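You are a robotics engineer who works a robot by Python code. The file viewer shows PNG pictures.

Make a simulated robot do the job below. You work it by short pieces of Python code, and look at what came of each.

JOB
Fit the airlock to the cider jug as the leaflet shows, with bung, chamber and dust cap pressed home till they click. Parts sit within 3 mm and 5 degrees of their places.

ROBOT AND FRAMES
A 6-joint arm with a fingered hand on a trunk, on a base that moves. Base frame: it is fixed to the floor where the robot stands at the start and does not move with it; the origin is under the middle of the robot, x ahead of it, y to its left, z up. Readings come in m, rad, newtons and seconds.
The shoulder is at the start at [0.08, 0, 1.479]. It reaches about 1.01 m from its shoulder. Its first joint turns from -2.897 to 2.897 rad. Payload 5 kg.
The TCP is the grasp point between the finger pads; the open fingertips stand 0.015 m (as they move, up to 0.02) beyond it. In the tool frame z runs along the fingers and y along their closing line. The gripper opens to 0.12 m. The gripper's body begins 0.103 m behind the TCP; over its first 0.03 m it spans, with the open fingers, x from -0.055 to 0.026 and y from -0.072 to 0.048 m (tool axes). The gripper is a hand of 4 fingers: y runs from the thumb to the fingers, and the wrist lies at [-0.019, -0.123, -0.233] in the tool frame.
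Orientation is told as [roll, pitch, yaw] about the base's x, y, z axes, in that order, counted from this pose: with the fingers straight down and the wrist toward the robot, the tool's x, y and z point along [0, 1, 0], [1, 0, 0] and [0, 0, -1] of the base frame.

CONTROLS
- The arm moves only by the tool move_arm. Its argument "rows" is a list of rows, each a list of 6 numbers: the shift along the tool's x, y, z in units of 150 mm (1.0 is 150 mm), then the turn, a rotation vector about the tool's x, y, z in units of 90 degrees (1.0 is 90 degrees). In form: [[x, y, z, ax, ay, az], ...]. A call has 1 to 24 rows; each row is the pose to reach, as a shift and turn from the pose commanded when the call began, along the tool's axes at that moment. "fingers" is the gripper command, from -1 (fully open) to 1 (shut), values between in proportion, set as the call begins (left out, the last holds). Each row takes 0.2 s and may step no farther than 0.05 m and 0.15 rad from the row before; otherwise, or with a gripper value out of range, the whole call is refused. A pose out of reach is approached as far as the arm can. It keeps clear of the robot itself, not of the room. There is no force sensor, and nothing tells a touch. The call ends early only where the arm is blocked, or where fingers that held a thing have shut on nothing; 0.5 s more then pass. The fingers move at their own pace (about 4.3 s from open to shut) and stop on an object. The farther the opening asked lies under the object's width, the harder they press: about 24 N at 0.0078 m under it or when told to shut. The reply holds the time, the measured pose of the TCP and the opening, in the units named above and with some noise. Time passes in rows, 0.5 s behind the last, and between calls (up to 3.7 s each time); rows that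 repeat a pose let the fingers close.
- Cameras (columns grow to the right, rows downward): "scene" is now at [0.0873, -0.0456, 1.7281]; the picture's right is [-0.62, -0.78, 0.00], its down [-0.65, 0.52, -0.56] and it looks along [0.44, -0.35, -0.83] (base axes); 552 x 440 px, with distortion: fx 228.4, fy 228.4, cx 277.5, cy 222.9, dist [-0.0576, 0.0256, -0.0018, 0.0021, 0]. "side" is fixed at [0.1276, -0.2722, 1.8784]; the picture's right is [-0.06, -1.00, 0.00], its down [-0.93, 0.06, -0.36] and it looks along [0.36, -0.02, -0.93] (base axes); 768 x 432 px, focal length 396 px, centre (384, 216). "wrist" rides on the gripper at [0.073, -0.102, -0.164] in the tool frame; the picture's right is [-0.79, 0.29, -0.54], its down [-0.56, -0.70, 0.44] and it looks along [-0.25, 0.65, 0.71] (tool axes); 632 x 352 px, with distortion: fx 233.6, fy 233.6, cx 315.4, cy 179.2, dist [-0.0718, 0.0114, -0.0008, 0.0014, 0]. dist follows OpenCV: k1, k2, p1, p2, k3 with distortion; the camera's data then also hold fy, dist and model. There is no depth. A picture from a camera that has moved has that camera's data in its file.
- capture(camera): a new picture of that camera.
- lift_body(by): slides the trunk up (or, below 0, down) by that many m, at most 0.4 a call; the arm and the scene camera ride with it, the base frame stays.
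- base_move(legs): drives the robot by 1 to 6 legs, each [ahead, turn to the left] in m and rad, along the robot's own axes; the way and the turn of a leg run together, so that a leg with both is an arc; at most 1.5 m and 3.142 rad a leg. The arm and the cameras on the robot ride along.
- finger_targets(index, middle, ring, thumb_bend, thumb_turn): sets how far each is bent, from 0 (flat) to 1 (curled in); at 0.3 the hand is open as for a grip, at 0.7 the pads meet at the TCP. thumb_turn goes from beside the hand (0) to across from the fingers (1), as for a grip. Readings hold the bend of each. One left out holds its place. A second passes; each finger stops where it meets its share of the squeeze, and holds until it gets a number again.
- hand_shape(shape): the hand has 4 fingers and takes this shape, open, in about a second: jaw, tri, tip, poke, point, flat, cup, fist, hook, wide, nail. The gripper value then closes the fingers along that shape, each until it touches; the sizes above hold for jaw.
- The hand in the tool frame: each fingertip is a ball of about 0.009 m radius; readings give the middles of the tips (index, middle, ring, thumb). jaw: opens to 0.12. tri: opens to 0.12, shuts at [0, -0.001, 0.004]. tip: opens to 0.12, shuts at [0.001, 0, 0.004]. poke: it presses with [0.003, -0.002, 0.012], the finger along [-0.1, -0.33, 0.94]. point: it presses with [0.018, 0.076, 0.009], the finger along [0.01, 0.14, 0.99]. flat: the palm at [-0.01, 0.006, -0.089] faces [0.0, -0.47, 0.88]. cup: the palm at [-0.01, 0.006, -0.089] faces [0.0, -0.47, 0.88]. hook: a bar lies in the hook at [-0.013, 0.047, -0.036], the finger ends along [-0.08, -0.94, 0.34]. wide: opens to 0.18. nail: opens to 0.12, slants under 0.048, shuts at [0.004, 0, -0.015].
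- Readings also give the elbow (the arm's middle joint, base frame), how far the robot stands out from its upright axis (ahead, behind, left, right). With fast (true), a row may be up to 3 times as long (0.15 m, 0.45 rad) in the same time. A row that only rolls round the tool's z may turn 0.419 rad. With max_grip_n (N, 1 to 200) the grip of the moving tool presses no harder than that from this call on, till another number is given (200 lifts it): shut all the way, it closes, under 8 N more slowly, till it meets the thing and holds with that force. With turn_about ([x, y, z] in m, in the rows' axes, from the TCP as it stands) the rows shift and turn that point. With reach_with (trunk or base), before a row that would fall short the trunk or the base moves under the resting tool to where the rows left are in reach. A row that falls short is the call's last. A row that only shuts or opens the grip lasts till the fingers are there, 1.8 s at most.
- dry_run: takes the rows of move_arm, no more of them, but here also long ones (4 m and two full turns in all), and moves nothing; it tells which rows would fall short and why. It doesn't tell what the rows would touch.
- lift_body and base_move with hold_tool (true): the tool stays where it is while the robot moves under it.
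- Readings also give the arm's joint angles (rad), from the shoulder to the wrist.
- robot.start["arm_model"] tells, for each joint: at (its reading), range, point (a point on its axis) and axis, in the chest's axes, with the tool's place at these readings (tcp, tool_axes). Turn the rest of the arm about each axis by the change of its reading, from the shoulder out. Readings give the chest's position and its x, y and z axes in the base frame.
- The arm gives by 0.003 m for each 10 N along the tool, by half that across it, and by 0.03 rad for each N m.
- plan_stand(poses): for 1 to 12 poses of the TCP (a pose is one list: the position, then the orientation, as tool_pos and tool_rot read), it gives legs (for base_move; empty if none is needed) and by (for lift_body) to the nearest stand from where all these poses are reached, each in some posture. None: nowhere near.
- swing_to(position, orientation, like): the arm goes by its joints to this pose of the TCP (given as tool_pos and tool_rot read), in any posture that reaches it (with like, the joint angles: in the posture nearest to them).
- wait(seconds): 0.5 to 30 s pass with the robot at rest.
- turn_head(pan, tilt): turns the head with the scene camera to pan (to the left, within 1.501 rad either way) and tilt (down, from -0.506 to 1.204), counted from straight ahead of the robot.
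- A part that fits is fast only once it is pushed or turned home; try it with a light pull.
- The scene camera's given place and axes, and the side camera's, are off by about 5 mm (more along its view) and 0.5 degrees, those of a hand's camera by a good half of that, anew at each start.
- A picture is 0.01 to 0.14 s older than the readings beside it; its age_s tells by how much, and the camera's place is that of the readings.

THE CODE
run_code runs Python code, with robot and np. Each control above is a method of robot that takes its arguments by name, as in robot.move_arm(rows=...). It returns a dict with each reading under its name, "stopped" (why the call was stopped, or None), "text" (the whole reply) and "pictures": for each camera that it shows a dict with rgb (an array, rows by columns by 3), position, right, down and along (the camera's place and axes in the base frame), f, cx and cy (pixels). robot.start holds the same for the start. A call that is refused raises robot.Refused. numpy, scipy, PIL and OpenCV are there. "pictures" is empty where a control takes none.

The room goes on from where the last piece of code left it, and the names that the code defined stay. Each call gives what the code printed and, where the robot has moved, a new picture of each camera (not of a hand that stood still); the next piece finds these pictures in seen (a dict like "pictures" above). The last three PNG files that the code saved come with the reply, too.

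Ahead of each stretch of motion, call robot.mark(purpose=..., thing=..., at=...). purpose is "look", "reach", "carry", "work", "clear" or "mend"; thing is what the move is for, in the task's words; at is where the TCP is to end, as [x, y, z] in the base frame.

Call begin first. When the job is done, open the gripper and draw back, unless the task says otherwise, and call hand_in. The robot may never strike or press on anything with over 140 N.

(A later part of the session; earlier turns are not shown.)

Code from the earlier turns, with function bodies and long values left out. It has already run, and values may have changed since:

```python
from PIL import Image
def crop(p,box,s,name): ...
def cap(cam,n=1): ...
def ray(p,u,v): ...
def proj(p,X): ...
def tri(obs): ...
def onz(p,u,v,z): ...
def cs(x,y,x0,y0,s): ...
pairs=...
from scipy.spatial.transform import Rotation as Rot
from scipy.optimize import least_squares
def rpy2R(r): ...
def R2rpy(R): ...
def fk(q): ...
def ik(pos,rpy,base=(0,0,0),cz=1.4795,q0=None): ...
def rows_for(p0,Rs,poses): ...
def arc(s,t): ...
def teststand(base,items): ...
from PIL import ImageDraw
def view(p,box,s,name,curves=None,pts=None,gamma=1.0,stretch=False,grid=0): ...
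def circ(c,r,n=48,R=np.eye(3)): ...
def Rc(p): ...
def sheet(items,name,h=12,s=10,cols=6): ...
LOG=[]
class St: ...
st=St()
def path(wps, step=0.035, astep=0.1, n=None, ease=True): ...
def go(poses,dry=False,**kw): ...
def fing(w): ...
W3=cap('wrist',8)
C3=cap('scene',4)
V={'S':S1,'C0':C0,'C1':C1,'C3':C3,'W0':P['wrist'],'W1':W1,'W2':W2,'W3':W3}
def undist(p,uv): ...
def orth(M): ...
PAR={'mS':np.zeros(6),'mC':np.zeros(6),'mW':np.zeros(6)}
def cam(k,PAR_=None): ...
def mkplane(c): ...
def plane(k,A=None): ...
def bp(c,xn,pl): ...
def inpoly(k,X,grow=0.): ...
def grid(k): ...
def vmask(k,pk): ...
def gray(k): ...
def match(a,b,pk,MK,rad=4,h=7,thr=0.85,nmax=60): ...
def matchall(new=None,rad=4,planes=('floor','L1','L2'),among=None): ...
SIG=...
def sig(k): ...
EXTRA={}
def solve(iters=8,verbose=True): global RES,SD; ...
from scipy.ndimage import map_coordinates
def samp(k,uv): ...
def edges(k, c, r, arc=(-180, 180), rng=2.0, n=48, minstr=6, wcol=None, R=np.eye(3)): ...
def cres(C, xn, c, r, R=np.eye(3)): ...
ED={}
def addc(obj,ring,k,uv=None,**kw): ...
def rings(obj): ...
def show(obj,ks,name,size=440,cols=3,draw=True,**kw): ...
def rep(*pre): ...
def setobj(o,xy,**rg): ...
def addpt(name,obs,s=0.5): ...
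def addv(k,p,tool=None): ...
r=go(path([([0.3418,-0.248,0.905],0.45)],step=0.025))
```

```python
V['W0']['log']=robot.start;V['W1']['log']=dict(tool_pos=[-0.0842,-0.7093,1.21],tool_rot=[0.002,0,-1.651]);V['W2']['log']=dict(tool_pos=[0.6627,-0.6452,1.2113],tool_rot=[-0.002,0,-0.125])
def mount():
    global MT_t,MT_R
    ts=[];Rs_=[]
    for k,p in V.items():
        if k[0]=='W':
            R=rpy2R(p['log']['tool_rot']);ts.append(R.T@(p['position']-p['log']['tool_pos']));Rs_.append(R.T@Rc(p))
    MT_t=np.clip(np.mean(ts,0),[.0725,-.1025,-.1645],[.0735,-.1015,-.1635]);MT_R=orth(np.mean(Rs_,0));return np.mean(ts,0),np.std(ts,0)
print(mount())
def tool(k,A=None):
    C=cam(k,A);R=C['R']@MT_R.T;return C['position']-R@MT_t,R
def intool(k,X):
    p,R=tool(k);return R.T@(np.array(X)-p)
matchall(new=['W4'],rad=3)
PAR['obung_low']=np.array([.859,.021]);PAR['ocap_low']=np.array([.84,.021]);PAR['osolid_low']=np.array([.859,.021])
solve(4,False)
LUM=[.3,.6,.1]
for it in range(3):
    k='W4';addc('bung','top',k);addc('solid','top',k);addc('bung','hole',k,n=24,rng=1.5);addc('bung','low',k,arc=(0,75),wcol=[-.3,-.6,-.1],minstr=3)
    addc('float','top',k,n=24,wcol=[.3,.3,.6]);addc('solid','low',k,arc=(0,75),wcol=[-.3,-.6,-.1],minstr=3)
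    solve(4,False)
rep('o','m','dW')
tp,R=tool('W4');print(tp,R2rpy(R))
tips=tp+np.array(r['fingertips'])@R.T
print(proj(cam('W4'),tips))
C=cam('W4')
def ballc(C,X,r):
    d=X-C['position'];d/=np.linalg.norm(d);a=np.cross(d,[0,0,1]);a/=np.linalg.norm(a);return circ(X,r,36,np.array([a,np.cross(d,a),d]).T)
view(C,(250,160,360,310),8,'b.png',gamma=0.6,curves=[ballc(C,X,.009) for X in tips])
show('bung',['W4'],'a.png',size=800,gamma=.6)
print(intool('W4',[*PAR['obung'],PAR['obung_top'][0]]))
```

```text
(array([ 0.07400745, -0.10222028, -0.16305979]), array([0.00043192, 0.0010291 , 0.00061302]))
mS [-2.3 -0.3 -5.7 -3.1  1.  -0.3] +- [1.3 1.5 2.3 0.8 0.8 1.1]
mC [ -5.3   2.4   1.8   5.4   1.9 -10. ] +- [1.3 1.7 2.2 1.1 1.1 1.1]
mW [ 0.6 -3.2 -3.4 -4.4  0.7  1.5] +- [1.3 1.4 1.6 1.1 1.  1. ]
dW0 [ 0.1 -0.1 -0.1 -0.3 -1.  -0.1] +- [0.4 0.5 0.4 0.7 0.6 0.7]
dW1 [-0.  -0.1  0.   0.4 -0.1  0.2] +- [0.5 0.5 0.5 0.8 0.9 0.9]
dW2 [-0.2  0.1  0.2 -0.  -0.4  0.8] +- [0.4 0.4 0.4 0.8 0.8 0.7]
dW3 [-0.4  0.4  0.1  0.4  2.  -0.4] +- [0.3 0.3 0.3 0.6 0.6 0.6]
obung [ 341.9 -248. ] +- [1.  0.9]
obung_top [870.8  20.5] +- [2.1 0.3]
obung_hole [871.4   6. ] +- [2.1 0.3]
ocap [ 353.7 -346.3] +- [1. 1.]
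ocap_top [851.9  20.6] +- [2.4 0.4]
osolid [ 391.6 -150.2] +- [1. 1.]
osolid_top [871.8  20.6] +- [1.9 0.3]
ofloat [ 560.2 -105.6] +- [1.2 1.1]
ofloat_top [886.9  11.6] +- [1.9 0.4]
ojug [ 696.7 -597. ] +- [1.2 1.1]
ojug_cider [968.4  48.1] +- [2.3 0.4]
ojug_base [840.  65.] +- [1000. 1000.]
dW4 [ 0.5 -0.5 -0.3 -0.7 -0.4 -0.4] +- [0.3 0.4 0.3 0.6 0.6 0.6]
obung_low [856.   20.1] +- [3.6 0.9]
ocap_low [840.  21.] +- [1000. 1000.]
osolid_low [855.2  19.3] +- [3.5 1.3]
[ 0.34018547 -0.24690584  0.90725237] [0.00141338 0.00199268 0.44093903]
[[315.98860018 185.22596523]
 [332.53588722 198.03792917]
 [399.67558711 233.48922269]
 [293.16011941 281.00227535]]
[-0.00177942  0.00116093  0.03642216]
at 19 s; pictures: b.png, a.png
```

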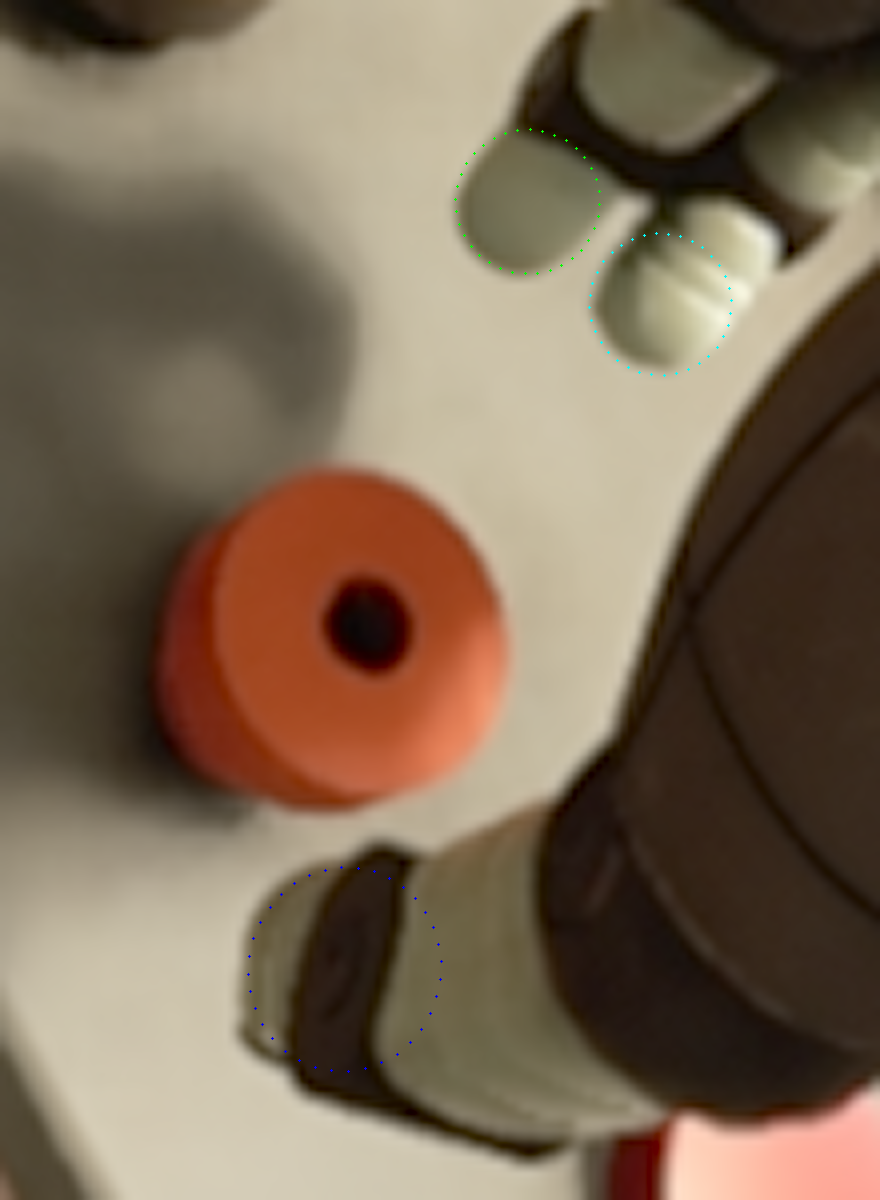

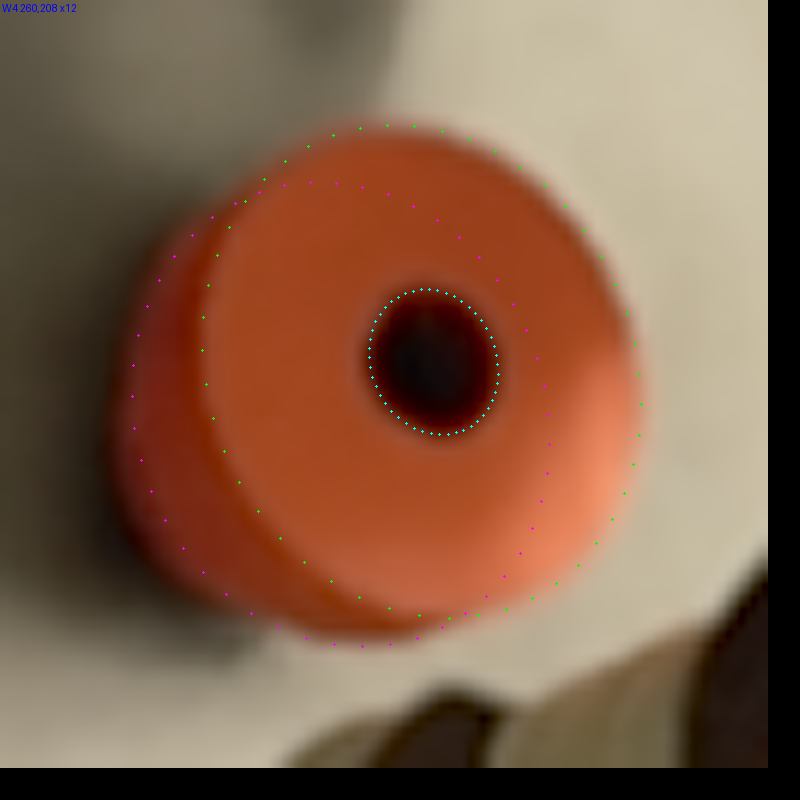

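```python
def tool(k,A=None):
    A=dict(PAR if A is None else A);A['mW']=np.zeros(6)
    C=cam(k,A);R=C['R']@MT_R.T;return C['position']-R@MT_t,R
def addtool(k):
    lg=V[k]['log']
    def f(A):
        p,R=tool(k,A);return np.r_[(p-lg['tool_pos'])/0.0006,Rot.from_matrix(R@rpy2R(lg['tool_rot']).T).as_rotvec()/0.0015]
    EXTRA['tool',k]=(['d'+k],f,3,1)
for k in V:
    if k[0]=='W':addtool(k)
def ftip(A):
    p,R=tool('W4',A);T=p+np.array(V['W4']['log']['fingertips'])[[0,1,3]]@R.T
    return (proj(cam('W4',A),T)-[[315.5,185.4],[332.7,197.5],[292.3,280.6]]).ravel()
EXTRA['tips']=(['mW','dW4'],ftip,1,0.7)
addpt('TFL',{'S':(277.7,293.4),'W3':(139.5,121.3),'W4':(144.3,75)},s=0.8)
solve(5,False);rep('o','m','dW','x')
print(intool('W4',[*PAR['obung'],PAR['obung_top'][0]]),tool('W4')[0],R2rpy(tool('W4')[1]))
print({k:v for k,v in RES.items() if 'W4' in k or k=='tips'})
```

```text
mS [-0.4  0.3 -3.5 -3.2  0.6 -0.3] +- [0.8 0.9 1.3 0.7 0.7 0.8]
mC [ -4.    2.5   4.3   5.1   1.5 -10. ] +- [0.9 1.  1.3 1.  1.  1. ]
mW [ 0.4 -1.2 -1.7 -3.8  0.2  1.6] +- [0.4 0.5 1.  0.9 0.8 0.7]
dW0 [ 0.5  0.1 -0.2 -0.4 -0.9 -0.5] +- [0.3 0.4 0.3 0.6 0.5 0.6]
dW1 [ 0.2 -0.5  0.5  0.7 -0.3  0.5] +- [0.4 0.4 0.4 0.7 0.7 0.7]
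dW2 [ 0.   0.1  0.3  0.1 -0.   1. ] +- [0.4 0.3 0.3 0.7 0.7 0.6]
dW3 [-0.3  0.6 -0.3  0.2  2.2 -0.5] +- [0.3 0.3 0.3 0.5 0.5 0.5]
obung [ 341.8 -249.6] +- [0.7 0.4]
obung_top [869.2  20.4] +- [1.3 0.3]
obung_hole [869.8   6. ] +- [1.3 0.3]
ocap [ 353.6 -347.8] +- [0.7 0.6]
ocap_top [850.2  20.6] +- [1.7 0.4]
osolid [ 391.5 -151.9] +- [0.7 0.5]
osolid_top [870.1  20.5] +- [1.1 0.3]
ofloat [ 560.  -107.2] +- [0.9 0.6]
ofloat_top [885.2  11.6] +- [1.  0.4]
ojug [ 696.6 -598.4] +- [0.8 0.6]
ojug_cider [966.4  48. ] +- [1.6 0.4]
ojug_base [840.  65.] +- [1000. 1000.]
dW4 [ 0.7 -0.3 -0.7 -0.8 -0.3 -0.5] +- [0.3 0.3 0.3 0.5 0.5 0.5]
obung_low [854.4  20.1] +- [3.2 0.9]
ocap_low [840.  21.] +- [1000. 1000.]
osolid_low [853.4  19.2] +- [3.1 1.3]
xTFL [319.9  -6.7 840.4] +- [1.5 2.7 3.4]
[-0.00131322  0.00011313  0.0344474 ] [ 0.34113906 -0.24851784  0.90364623] [ 0.00203406 -0.00067798  0.44461242]
{('S', 'W4', 'floor'): (52, 0.18), ('S', 'W4', 'L1'): (30, 0.03), ('C0', 'W4', 'L1'): (14, 0.03), ('C3', 'W4', 'L1'): (26, 0.04), ('W0', 'W4', 'L1'): (10, 0.04), ('W3', 'W4', 'floor'): (120, 0.16), ('W3', 'W4', 'L1'): (42, 0.03), ('W4', 'W0', 'floor'): (14, 0.32), ('W4', 'W2', 'L1'): (10, 0.06), ('S4', 'W4', 'floor'): (96, 0.2), ('S4', 'W4', 'L1'): (30, 0.03), ('bung', 'top', 'W4'): (47, 0.14), ('solid', 'top', 'W4'): (48, 0.09), ('bung', 'hole', 'W4'): (24, 0.12), ('bung', 'low', 'W4'): (6, 0.06), ('float', 'top', 'W4'): (24, 0.13), ('solid', 'low', 'W4'): (6, 0.16), ('tool', 'W4'): (6, 0.51), 'tips': (6, 0.34), ('x', 'TFL', 'W4'): (2, 0.11)}
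at 19 s; pictures: none, as the robot has not moved
```

```python
robot.mark(purpose="reach",thing="bung",at=[0.342,-0.2495,0.866])
r=go(path([([0.3428,-0.2488,0.867],0.45)],step=0.018),fingers=fing(0.058))
r=go([(st.p,st.R)],fingers=1)
addv('W5',cap('wrist',8))
view(V['W5'],(260,160,370,290),9,'a.png',gamma=0.6)
```

```text
stopped None | cmd [ 0.3428 -0.2488  0.867 ] [0.   0.   0.45] | meas [0.3436, -0.2503, 0.8664] [0.001, -0.001, 0.445] | d mm [ 0.8 -1.5 -0.6] | w 0.0583 t 20.0
  tips [[0.011, 0.0379, 0.0045], [-0.011, 0.0378, 0.0049], [-0.0328, -0.0083, -0.0654], [0.0002, -0.0396, 0.0048]] q [-0.948, -0.195, 0.0, 1.958, -0.244, -1.164, 0.407] chest [-0.0424, -0.5303, 1.4788]
stopped None | cmd [ 0.3428 -0.2488  0.867 ] [0.   0.   0.45] | meas [0.3437, -0.2502, 0.8666] [0.001, -0.002, 0.445] | d mm [ 0.9 -1.4 -0.4] | w 0.031 t 21.9
  tips [[0.0124, 0.0231, 0.0052], [-0.0108, 0.0223, 0.0041], [-0.0335, -0.0084, -0.0719], [0.0005, -0.0284, 0.0035]] q [-0.948, -0.195, 0.0, 1.96, -0.244, -1.162, 0.407] chest [-0.0422, -0.5302, 1.4788]
at 22 s; pictures: scene, wrist, side, a.png
```

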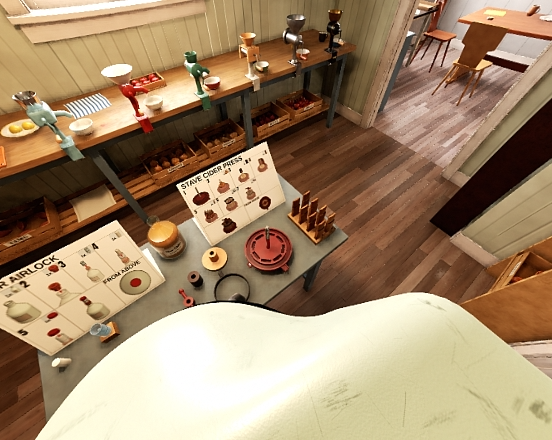

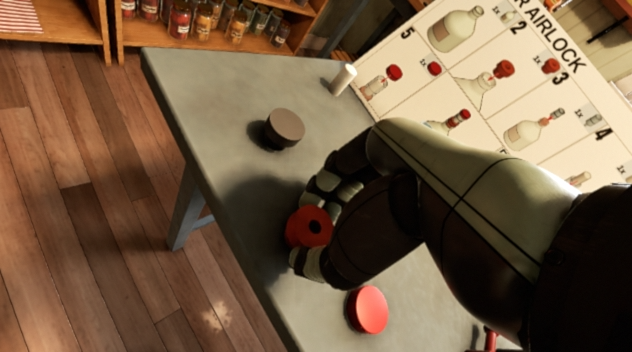

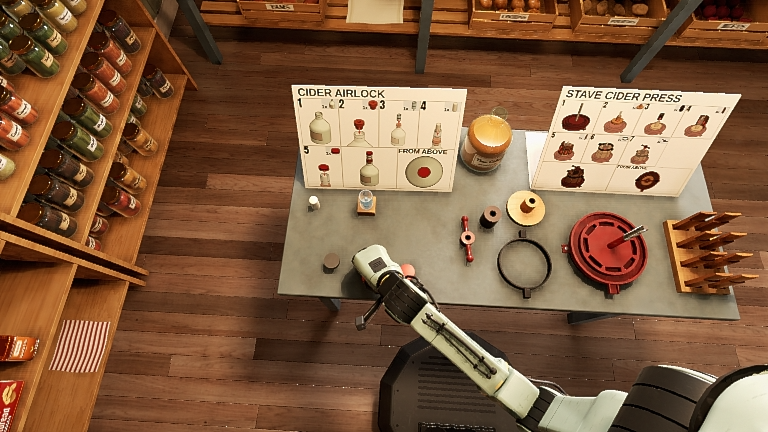

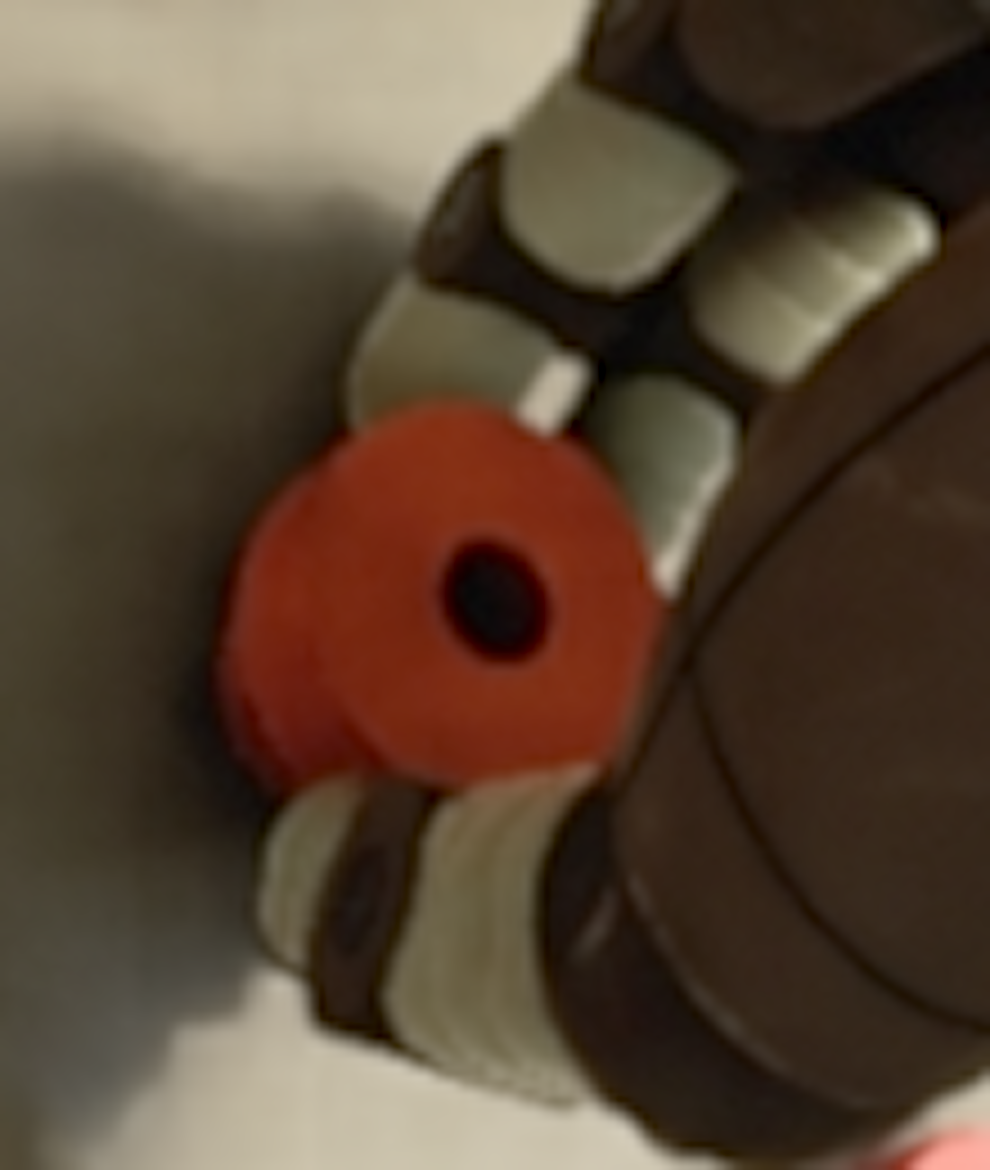

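```python
matchall(new=['W5'],rad=3,among=['S','W2','W3','W4','C3'])
for it in range(2):
    k='W5';addc('solid','top',k);addc('float','top',k,n=24,wcol=[.3,.3,.6]);addc('cap','top',k)
    solve(4,False)
def fitc(k,c,r,free='xyr',iters=3,**kw):
    c=np.array(c,float);C=cam(k);R=kw.get('R',np.eye(3))
    for it in range(iters):
        uv=edges(k,c,r,**kw);xn=undist(V[k],uv);idx=['xyzr'.index(a) for a in free];x0=np.r_[c,r]
        def f(x):
            y=x0.copy();y[idx]=x;return cres(C,xn,y[:3],y[3],R)
        s=least_squares(f,x0[idx],loss='soft_l1',f_scale=.2,x_scale=.001);x0[idx]=s.x;c,r=x0[:3],x0[3]
    return c,r,len(uv),np.median(np.abs(s.fun))
def tipcirc(r):
    T=np.array(r['fingertips'])[[0,1,3]];s=least_squares(lambda x:np.linalg.norm(T[:,:2]-x[:2],axis=1)-x[2],[0,0,.03]);return (s.x*1000).round(1)
c,rr,n,e=fitc('W5',[*PAR['obung'],PAR['obung_hole'][0]],.006,rng=3,n=24);print(c,rr,n,e,intool('W5',c),proj(cam('W5'),c),tipcirc(r))
HB=intool('W5',c)
rep('ocap','obung','ojug','dW5')
wp=[([0.347,-0.254,0.93],0.45),([0.47,-0.43,1.07],0.45),([0.66,-0.60,1.125],0.45)]
pp=path(wp,step=0.036);print(len(pp),go(pp,dry=True),max(np.linalg.norm(np.diff([p for p,_ in pp],axis=0),axis=1)))
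```

```text
[ 0.34212369 -0.24923681  0.87016706] 0.006249253473833554 24 0.04092436339781665 [ 0.00053807 -0.00081664 -0.00375732] [[315.15967033 226.80337075]] [ 1.6 -1.5 26.9]
obung [ 341.7 -249.3] +- [0.7 0.4]
obung_top [869.6  20.4] +- [1.2 0.3]
obung_hole [870.2   6. ] +- [1.2 0.3]
ocap [ 353.2 -347.1] +- [0.6 0.5]
ocap_top [852.4  20.8] +- [1.  0.3]
ojug [ 696.4 -598.2] +- [0.8 0.6]
ojug_cider [966.7  48. ] +- [1.5 0.4]
ojug_base [840.  65.] +- [1000. 1000.]
obung_low [854.8  20. ] +- [3.2 0.9]
ocap_low [840.  21.] +- [1000. 1000.]
dW5 [ 0.   0.8 -0.5 -0.2 -0.3 -0.2] +- [0.3 0.3 0.2 0.5 0.4 0.5]
18 every row is in reach
fingertips at the last pose, as now bent (base frame): [[0.675, -0.58, 1.12], [0.684, -0.601, 1.121], [0.666, -0.633, 1.197], [0.634, -0.613, 1.122]] 0.04610263504292331
at 22 s; pictures: scene, wrist, side
```

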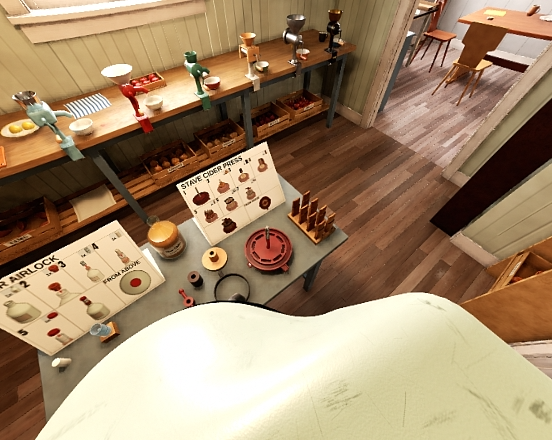

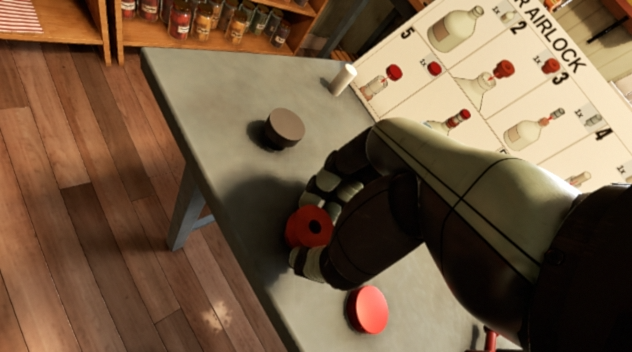

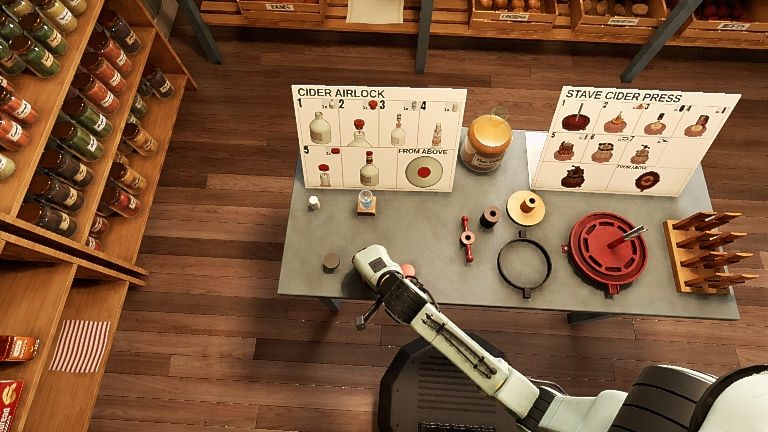

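```python
def camat(p,R):
    q=dict(V['W5']);R_=R@MT_R;m=PAR['mW'];q['position']=np.array(p)+R@MT_t+R_@m[:3];q['R']=R_@Rot.from_rotvec(m[3:]).as_matrix();q['right'],q['down'],q['along']=q['R'].T;return q
J=[*PAR['ojug'],1.04]
for h in [(0.66,-0.615,1.125),(0.67,-0.615,1.13),(0.675,-0.61,1.14),(0.665,-0.622,1.12)]:
    uv=proj(camat(h,st.R),circ(J,.022));print(h,uv.min(0).round(),uv.max(0).round())
robot.mark(purpose="carry",thing="bung to the jug's mouth",at=[0.6964,-0.598,1.052])
wp=[([0.347,-0.254,0.93],0.45),([0.47,-0.45,1.07],0.45),([0.668,-0.618,1.128],0.45)]
r=go(path(wp,step=0.036))
addv('W6',cap('wrist',10));addv('S6',cap('side',8));addv('C6',cap('scene',8))
view(V['W6'],(190,170,350,310),8,'a.png',gamma=0.8)
```

```text
(0.66, -0.615, 1.125) [271. 204.] [302. 238.]
(0.67, -0.615, 1.13) [263. 209.] [295. 244.]
(0.675, -0.61, 1.14) [259. 217.] [291. 252.]
(0.665, -0.622, 1.12) [266. 200.] [298. 235.]
stopped stopped in row 7: the held thing left the tool; the commanded pose is now the measured one | cmd [ 0.668 -0.618  1.128] [0.   0.   0.45] | meas [0.3938, -0.3352, 1.0134] [0.006, -0.001, 0.446] | d mm [-274.2  282.8 -114.6] | w 0.0083 t 23.7
  tips [[0.0106, 0.0122, 0.0054], [-0.0112, 0.0141, 0.0052], [-0.0328, -0.0085, -0.0662], [-0.0005, -0.018, 0.0041]] q [-0.604, -0.11, 0.0, 2.334, -0.016, -1.578, 0.031] chest [-0.0436, -0.5314, 1.479]
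at 24 s; pictures: scene, wrist, side, a.png
```

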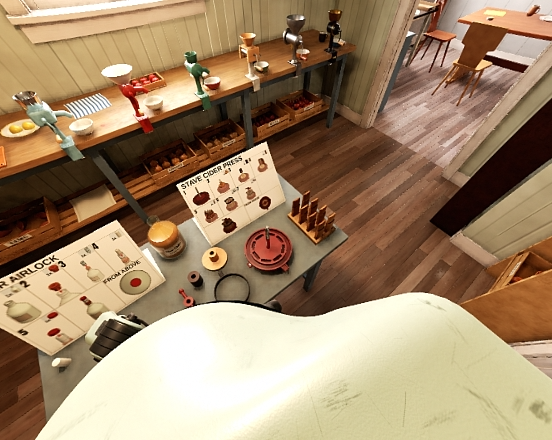

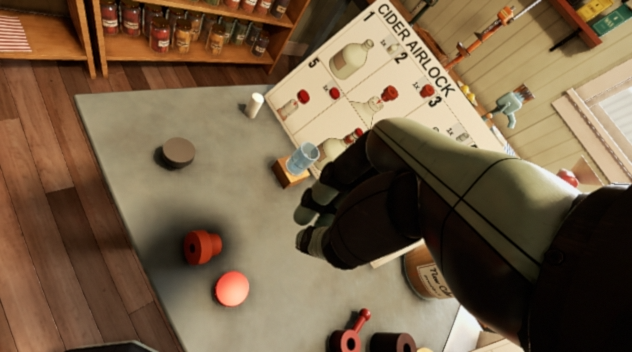

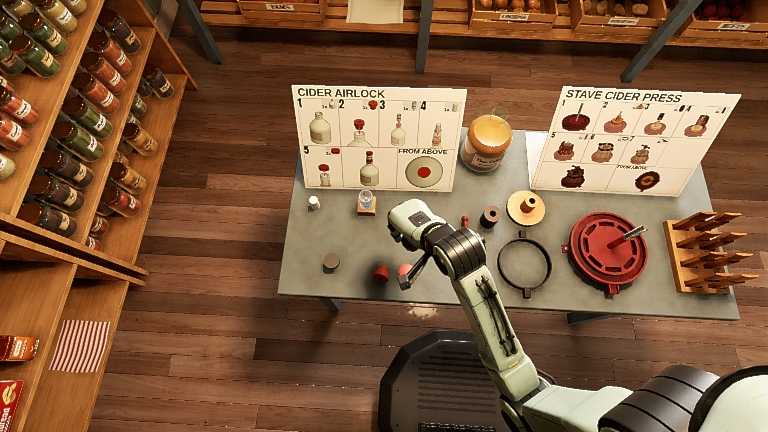

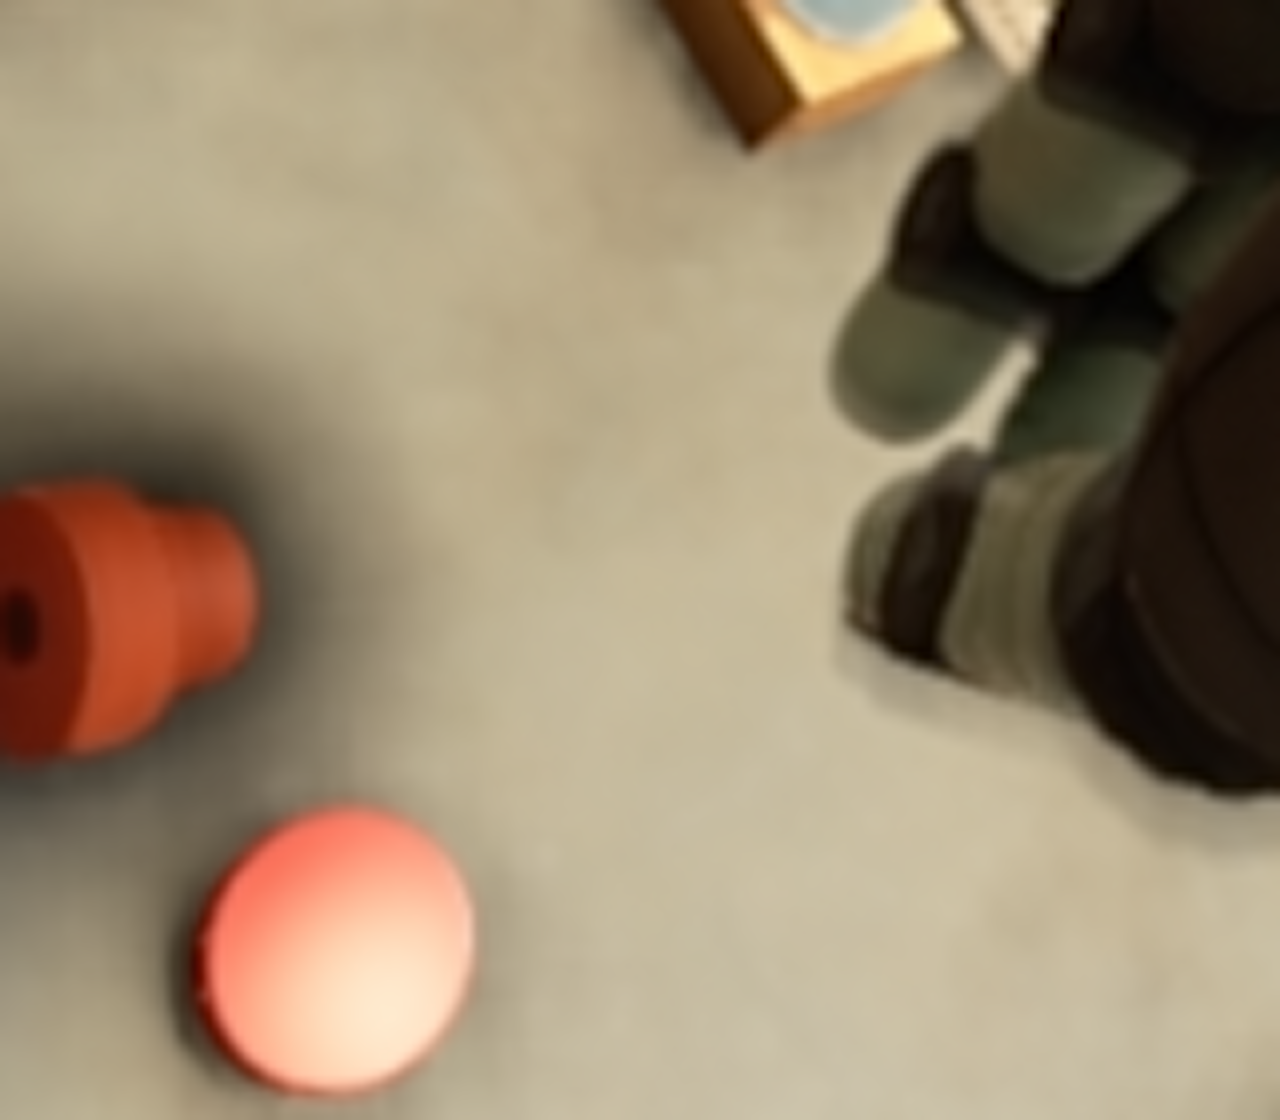

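```python
print(r['text'])
st.p=np.array(r['tool_pos']);st.R=rpy2R(r['tool_rot'])
W7=cap('wrist',8);S7=cap('side',8)
ims=[view(p,(165,215,265,315),6,None,gamma=.8) for p in (V['W6'],W7)]+[view(p,(355,245,430,320),8,None,gamma=.8) for p in (V['S6'],S7)]
print(r['pictures'].keys())
if 'wrist' in r['pictures']: ims[0]=view(r['pictures']['wrist'],(165,215,265,315),6,None,gamma=.8)
if 'side' in r['pictures']: ims[2]=view(r['pictures']['side'],(355,245,430,320),8,None,gamma=.8)
def tile(ims,name,cols=2):
    w=max(i.width for i in ims);h=max(i.height for i in ims);S=Image.new('RGB',(w*cols,h*((len(ims)+cols-1)//cols)))
    for i,im in enumerate(ims):S.paste(im,(w*(i%cols),h*(i//cols)))
    S.save(name)
tile(ims,'a.png')
view(W7,(176,222,228,272),20,'b.png',gamma=.7)
```

```text
clock: 23.7
tool_pos: [0.3938, -0.3352, 1.0134]
tool_rot: [0.006, -0.001, 0.446]
gripper_width: 0.0083
shape: tri
bend: [0.67, 0.66, 0.95, 0.66, 1.0]
fingertips: [[0.0106, 0.0122, 0.0054], [-0.0112, 0.0141, 0.0052], [-0.0328, -0.0085, -0.0662], [-0.0005, -0.018, 0.0041]]
joint angles: [-0.604, -0.11, 0.0, 2.334, -0.016, -1.578, 0.031]
elbow: [0.0303, -0.5454, 1.0705]
joints allow a turn about the tool's z of: [1.047, -1.222]
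trunk travel left (down, up): [-0.758, 0.082]
robot x, y, heading: [-0.0421, -0.5305, -0.125]
stands out: [0.475, 0.296, 0.338, 0.338]
chest position: [-0.0436, -0.5314, 1.479]
chest axes: [[0.9923, -0.1237, -0.0004], [0.1237, 0.9923, 0.0003], [0.0004, -0.0003, 1.0]]
head pan, tilt: [-0.674, 0.977]
stopped in row 7: the held thing left the tool; the commanded pose is now the measured one
dict_keys([])
at 24 s; pictures: a.png, b.png
```

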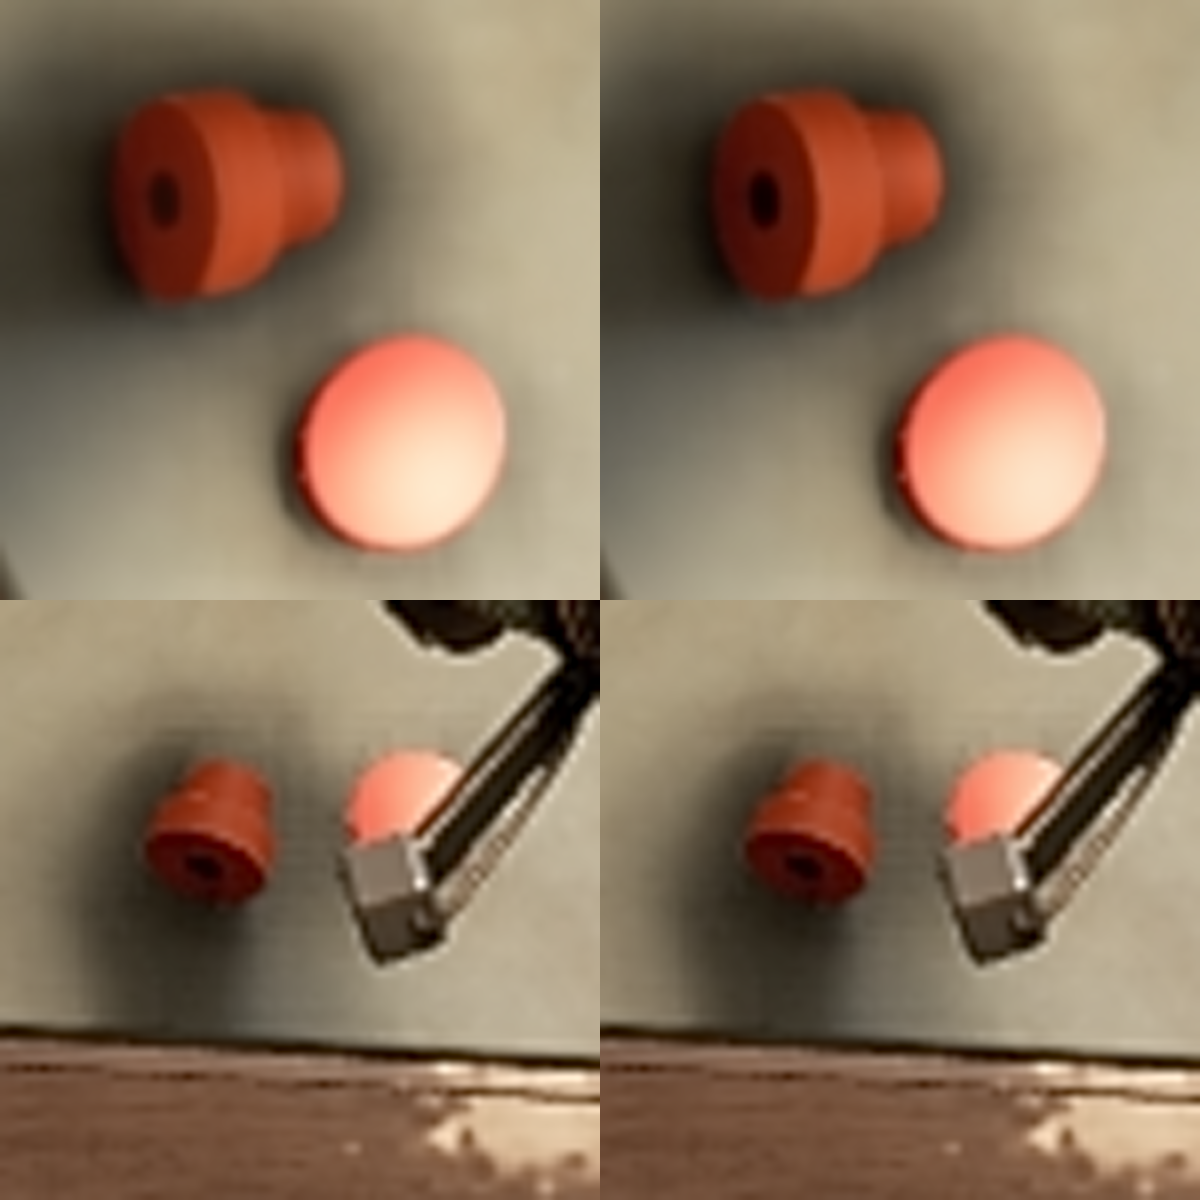

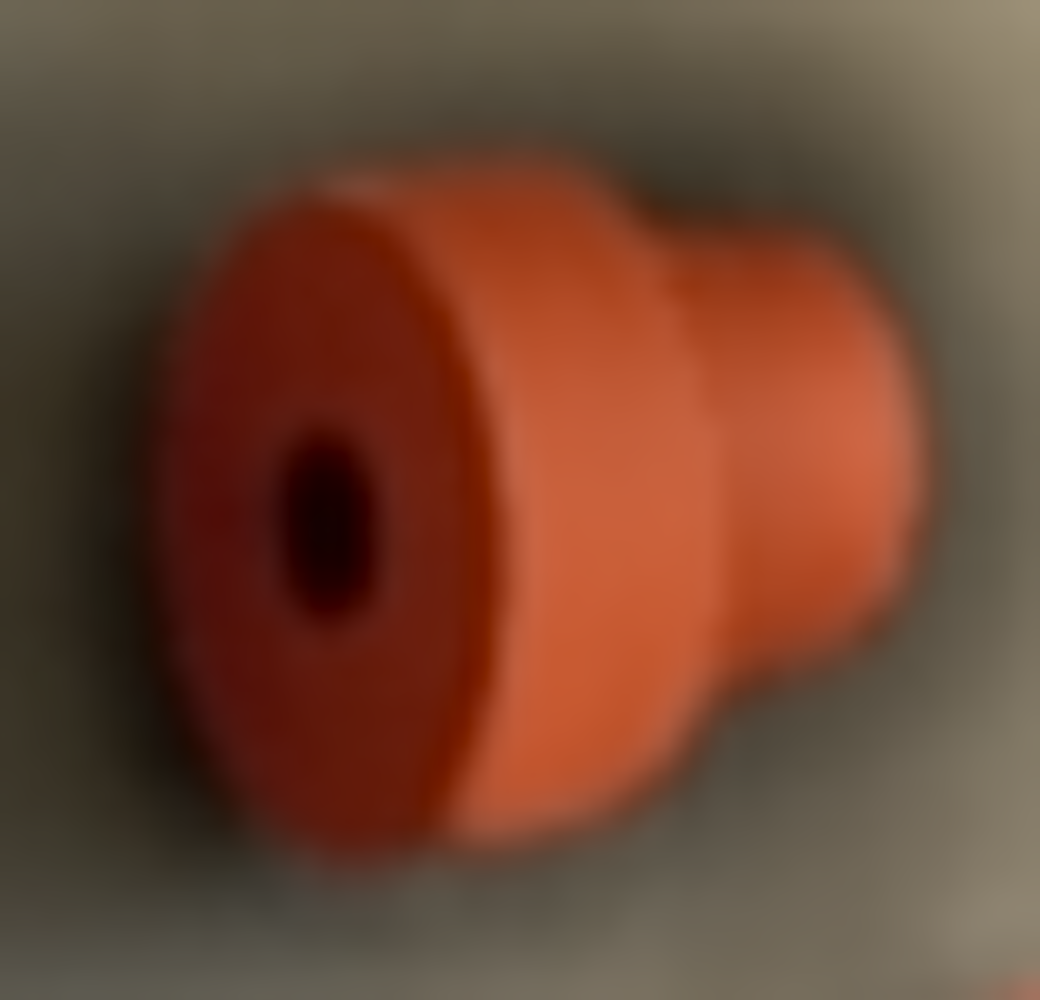

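```python
addv('W7',W7);addv('S7',S7)
for k in ['W6','S6']: V.pop(k);PAR.pop('d'+k)
addtool('W5')
SIG['dW7']=[.001]*3+[.002]*3
matchall(new=['W7'],rad=3,among=['S','W2','W3','W4','W5','C3'])
solve(3,False)
for it in range(2):
    k='W7';addc('solid','top',k);addc('float','top',k,n=24,wcol=[.3,.3,.6])
    solve(3,False)
print(fitc('W7',[*PAR['ocap'],PAR['ocap_top'][0]],.021),PAR['ocap'],PAR['dW7'],tool('W7')[0],R2rpy(tool('W7')[1]))
X,e=tri([(cam('W7'),192.5,248.3),(cam('S7'),380.4,278.3)]);print(X,e)
def axR(a):
    a=np.array(a,float);a/=np.linalg.norm(a);u=np.cross([0,0,1] if abs(a[2])<.9 else [0,1,0],a);u/=np.linalg.norm(u);return np.array([u,np.cross(a,u),a]).T
def px(l,x0,y0,s): return np.array(l,float)/s+[x0,y0]
top=px([(335,190),(430,250),(490,400),(510,560),(490,720),(440,830),(350,870),(260,830),(185,700),(150,520),(170,350),(240,230)],176,222,20)
low=px([(530,150),(610,185),(680,290),(720,450),(725,600),(690,740),(600,822),(500,850)],176,222,20)
tipp=px([(810,225),(880,290),(925,400),(930,490),(905,580),(840,655)],176,222,20)
topS=px([(145,850),(165,830),(205,828),(250,850),(272,880),(255,902),(215,907),(170,885)],355,245,8)
tipS=px([(200,762),(230,757),(262,775)],355,245,8)
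def f(x):
    a=np.array([np.cos(x[3])*np.cos(x[4]),np.sin(x[3])*np.cos(x[4]),np.sin(x[4])]);R=axR(a);c=x[:3];W,S=cam('W7'),cam('S7')
    return np.r_[cres(W,undist(W,top),c,x[5],R),cres(W,undist(W,low),c+a*x[6],x[5],R),cres(W,undist(W,tipp),c+a*x[7],x[8],R),
      .5*cres(S,undist(S,topS),c,x[5],R),.5*cres(S,undist(S,tipS),c+a*x[7],x[8],R),2*(proj(W,c)[0]-[192.5,248.3]),2*(proj(S,c)[0]-[380.4,278.3])]
s=least_squares(f,np.r_[X,-.3,0,.021,.016,.032,.013],x_scale=[.001]*3+[.05]*2+[.001]*4);print(s.x.round(4),s.fun.round(1));BX=s.x
a=np.array([np.cos(BX[3])*np.cos(BX[4]),np.sin(BX[3])*np.cos(BX[4]),np.sin(BX[4])])
cv=[circ(BX[:3],BX[5],R=axR(a)),circ(BX[:3]+a*BX[6],BX[5],R=axR(a)),circ(BX[:3]+a*BX[7],BX[8],R=axR(a))]
tile([view(cam('W7'),(176,222,226,272),12,None,gamma=.7,curves=cv),view(cam('S7'),(366,258,396,288),20,None,gamma=.7,curves=cv)],'a.png')
view(W7,(265,130,335,200),14,'b.png')
```

```text
(array([ 0.35309823, -0.3469955 ,  0.85255899]), np.float64(0.02076581871502804), 48, np.float64(0.15656306880870374)) [ 0.35323075 -0.34707636] [-0.00020222  0.00011226  0.00027858  0.00066763 -0.00091652  0.00001824] [ 0.39365819 -0.33532732  1.01306642] [ 0.00697021 -0.00129803  0.44617923]
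[ 0.33942589 -0.27632871  0.85721963] [0.0002284651874899793, 0.00022846518749003233]
[ 0.3351 -0.275   0.8739 -1.471  -0.1492  0.1541  0.0055  0.0145  0.0796] [ 6.9  1.6 -8.9 -1.6  4.3  7.2  6.1  1.6 -6.1 -1.3  5.2  8.1  5.9  2.  -5.7 -8.6 -2.4  2.1  2.6  0.5  2.7 -2.3 -4.1 -0.   2.7  3.5  6.2  4.9  3.4  3.1  5.
  4.5  4.6  5.6  7.4  6.4  6.8 -4.6 -3.8 -1.   0.5]
at 24 s; pictures: a.png, b.png
```

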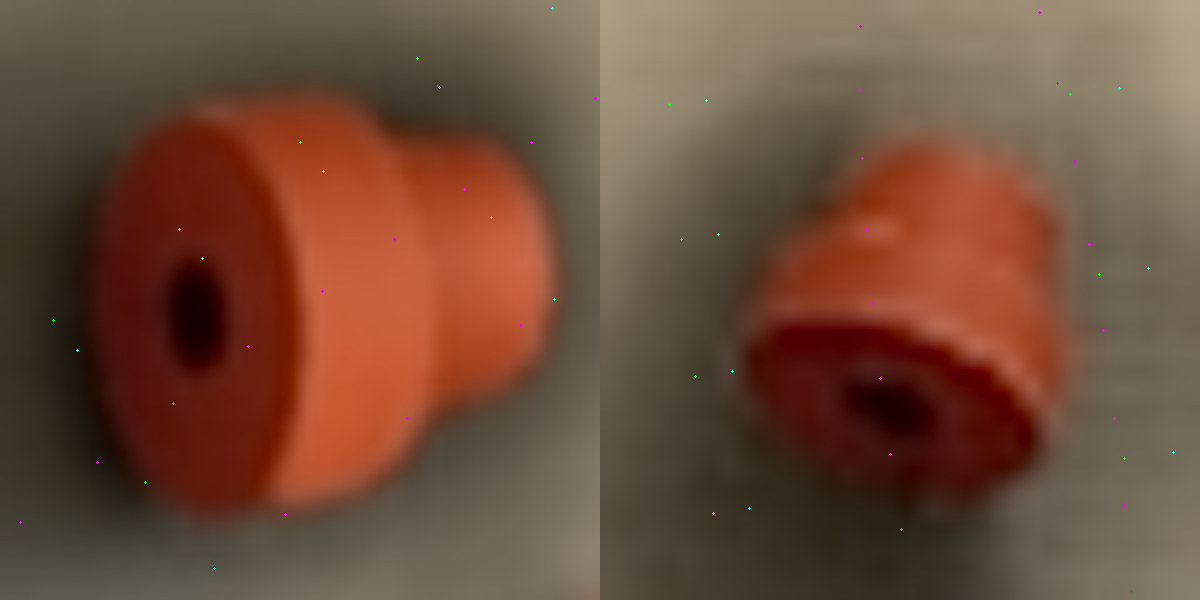

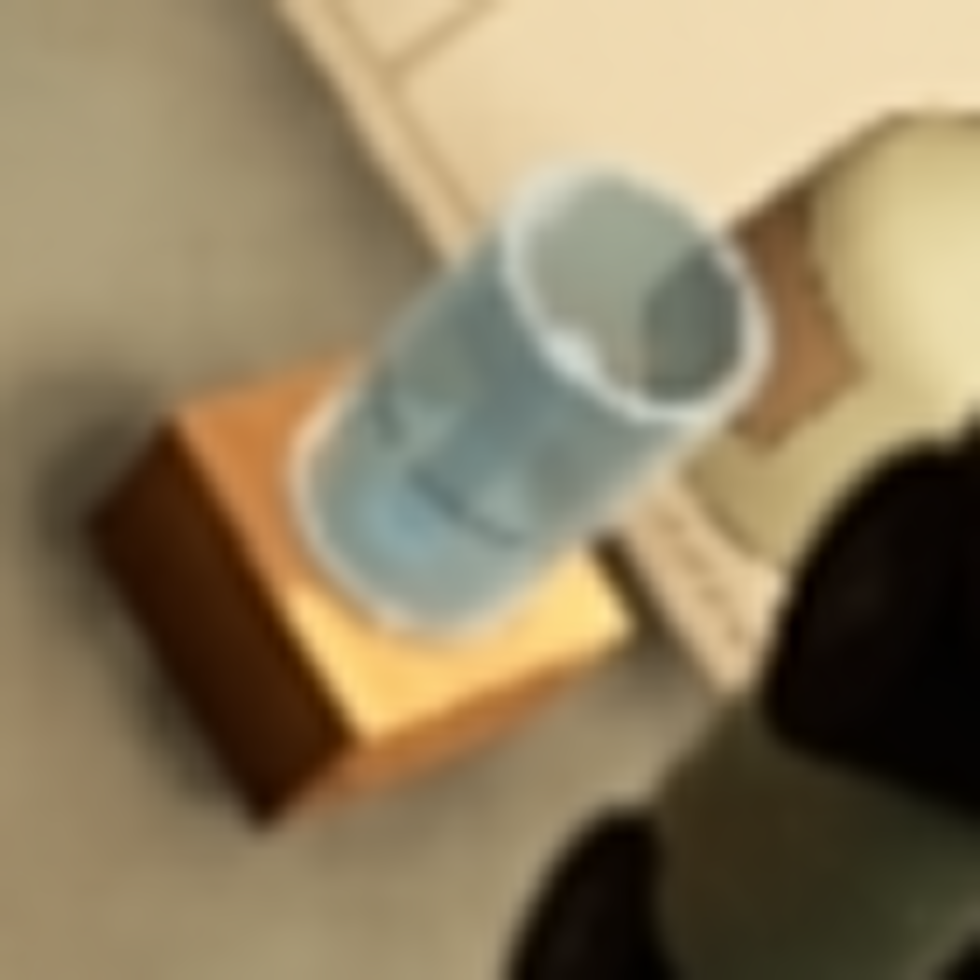

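```python
def cdist(C,uv,c,r,R):
    q=proj(C,circ(c,r,360,R));d=uv[:,None]-q[None];j=np.linalg.norm(d,axis=2).argmin(1)
    t=q[(j+1)%360]-q[j-1];n=np.stack([t[:,1],-t[:,0]],1);n/=np.linalg.norm(n,axis=1)[:,None]
    n*=np.sign(((q[j]-q.mean(0))*n).sum(1))[:,None]
    return ((uv-q[j])*n).sum(1)
def ax(y,e): return np.array([np.cos(y)*np.cos(e),np.sin(y)*np.cos(e),np.sin(e)])
Wc,Sc=cam('W7'),cam('S7')
def f(x):
    a=ax(x[3],x[4]);R=axR(a);c=x[:3];W,S=Wc,Sc
    return np.r_[cdist(W,top,c,x[5],R),cdist(W,low,c+a*x[6],x[5],R),cdist(W,tipp,c+a*x[7],x[8],R),
      .5*cdist(S,topS,c,x[5],R),.5*cdist(S,tipS,c+a*x[7],x[8],R),2*(proj(W,c)[0]-[192.5,248.3]),2*(proj(S,c)[0]-[380.4,278.3])]
x0=np.r_[X,-.3,0,.021,.016,.032,.013];sc=np.array([.001]*3+[.05]*2+[.001]*4)
s=least_squares(lambda d:f(x0+d*sc),np.zeros(9),diff_step=None);BX=x0+s.x*sc;print(BX.round(4),s.fun.round(1))
a=ax(BX[3],BX[4])
cv=[circ(BX[:3],BX[5],R=axR(a)),circ(BX[:3]+a*BX[6],BX[5],R=axR(a)),circ(BX[:3]+a*BX[7],BX[8],R=axR(a))]
tile([view(cam('W7'),(176,222,226,272),12,None,gamma=.7,curves=cv),view(cam('S7'),(366,258,396,288),20,None,gamma=.7,curves=cv)],'a.png')
```

```text
[ 0.3395 -0.2723  0.8574 -1.5676 -0.1632  0.2     0.0023  0.008   0.1529] [ 7.5  2.5 -5.5 -4.7  1.4  4.7  4.  -0.1 -7.6 -1.9  4.8  8.2  5.3  1.8 -4.5 -8.1 -1.7  3.2  4.2  2.6 -1.3 -5.9 -5.4 -1.6  1.5  2.8  2.1  0.6 -1.9 -1.4  0.5
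  0.2 -0.2  1.4  1.8  0.3  1.6 -3.9 -5.3 -3.1 -0.1]
at 24 s; pictures: a.png
```

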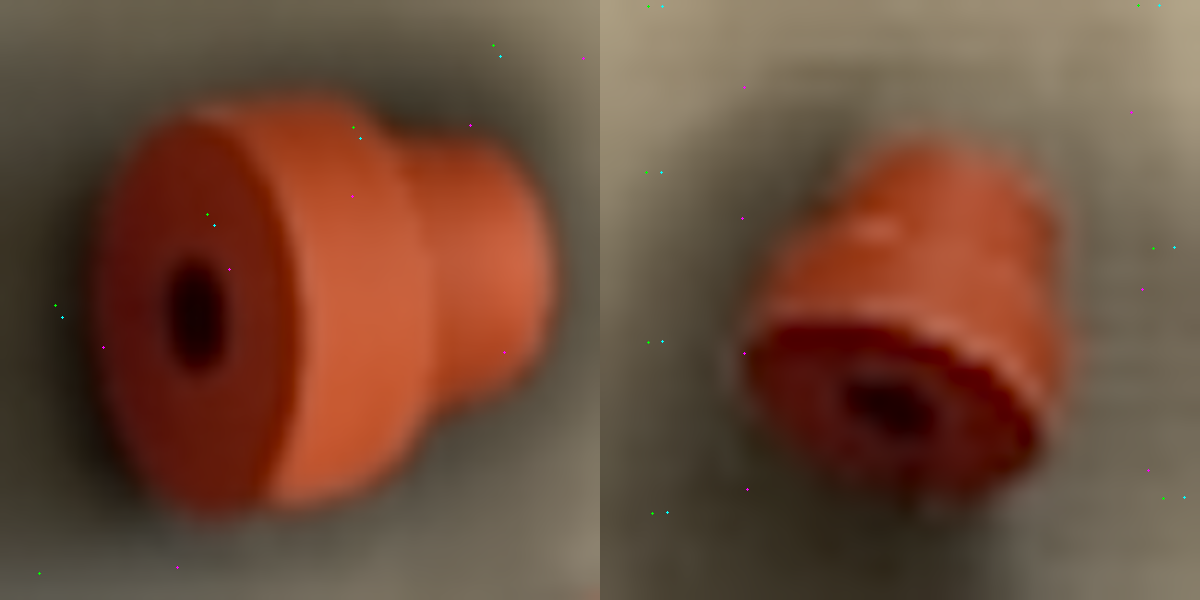

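```python
BX=x0;a=ax(BX[3],BX[4]);print(x0,f(x0).round(1),axR(a))
cv=[circ(BX[:3],BX[5],R=axR(a)),circ(BX[:3]+a*BX[6],BX[5],R=axR(a)),circ(BX[:3]+a*BX[7],BX[8],R=axR(a))]
tile([view(cam('W7'),(176,222,226,272),12,None,gamma=.7,curves=cv,pts=np.r_[top,low,tipp]),view(cam('S7'),(366,258,396,288),20,None,gamma=.7,curves=cv,pts=np.r_[topS,tipS])],'a.png')
```

```text
[ 0.33942589 -0.27632871  0.85721963 -0.3         0.          0.021       0.016       0.032       0.013     ] [ 2.9  5.8  6.2  5.3  3.1  0.6  2.   4.9  6.1  5.5  3.3 -0.2 -0.8  1.4  2.6  2.3  1.4 -0.3  3.7  8.3 -1.2  0.5  1.2  1.   0.9  4.6 35.8 34.4 34.  35.3 37.2
 38.5 38.9 37.8 36.2 35.8 36.9 -0.4  0.2  0.  -0.2] [[ 0.29552021  0.          0.95533649]
 [ 0.95533649  0.         -0.29552021]
 [-0.          1.          0.        ]]
at 24 s; pictures: a.png
```

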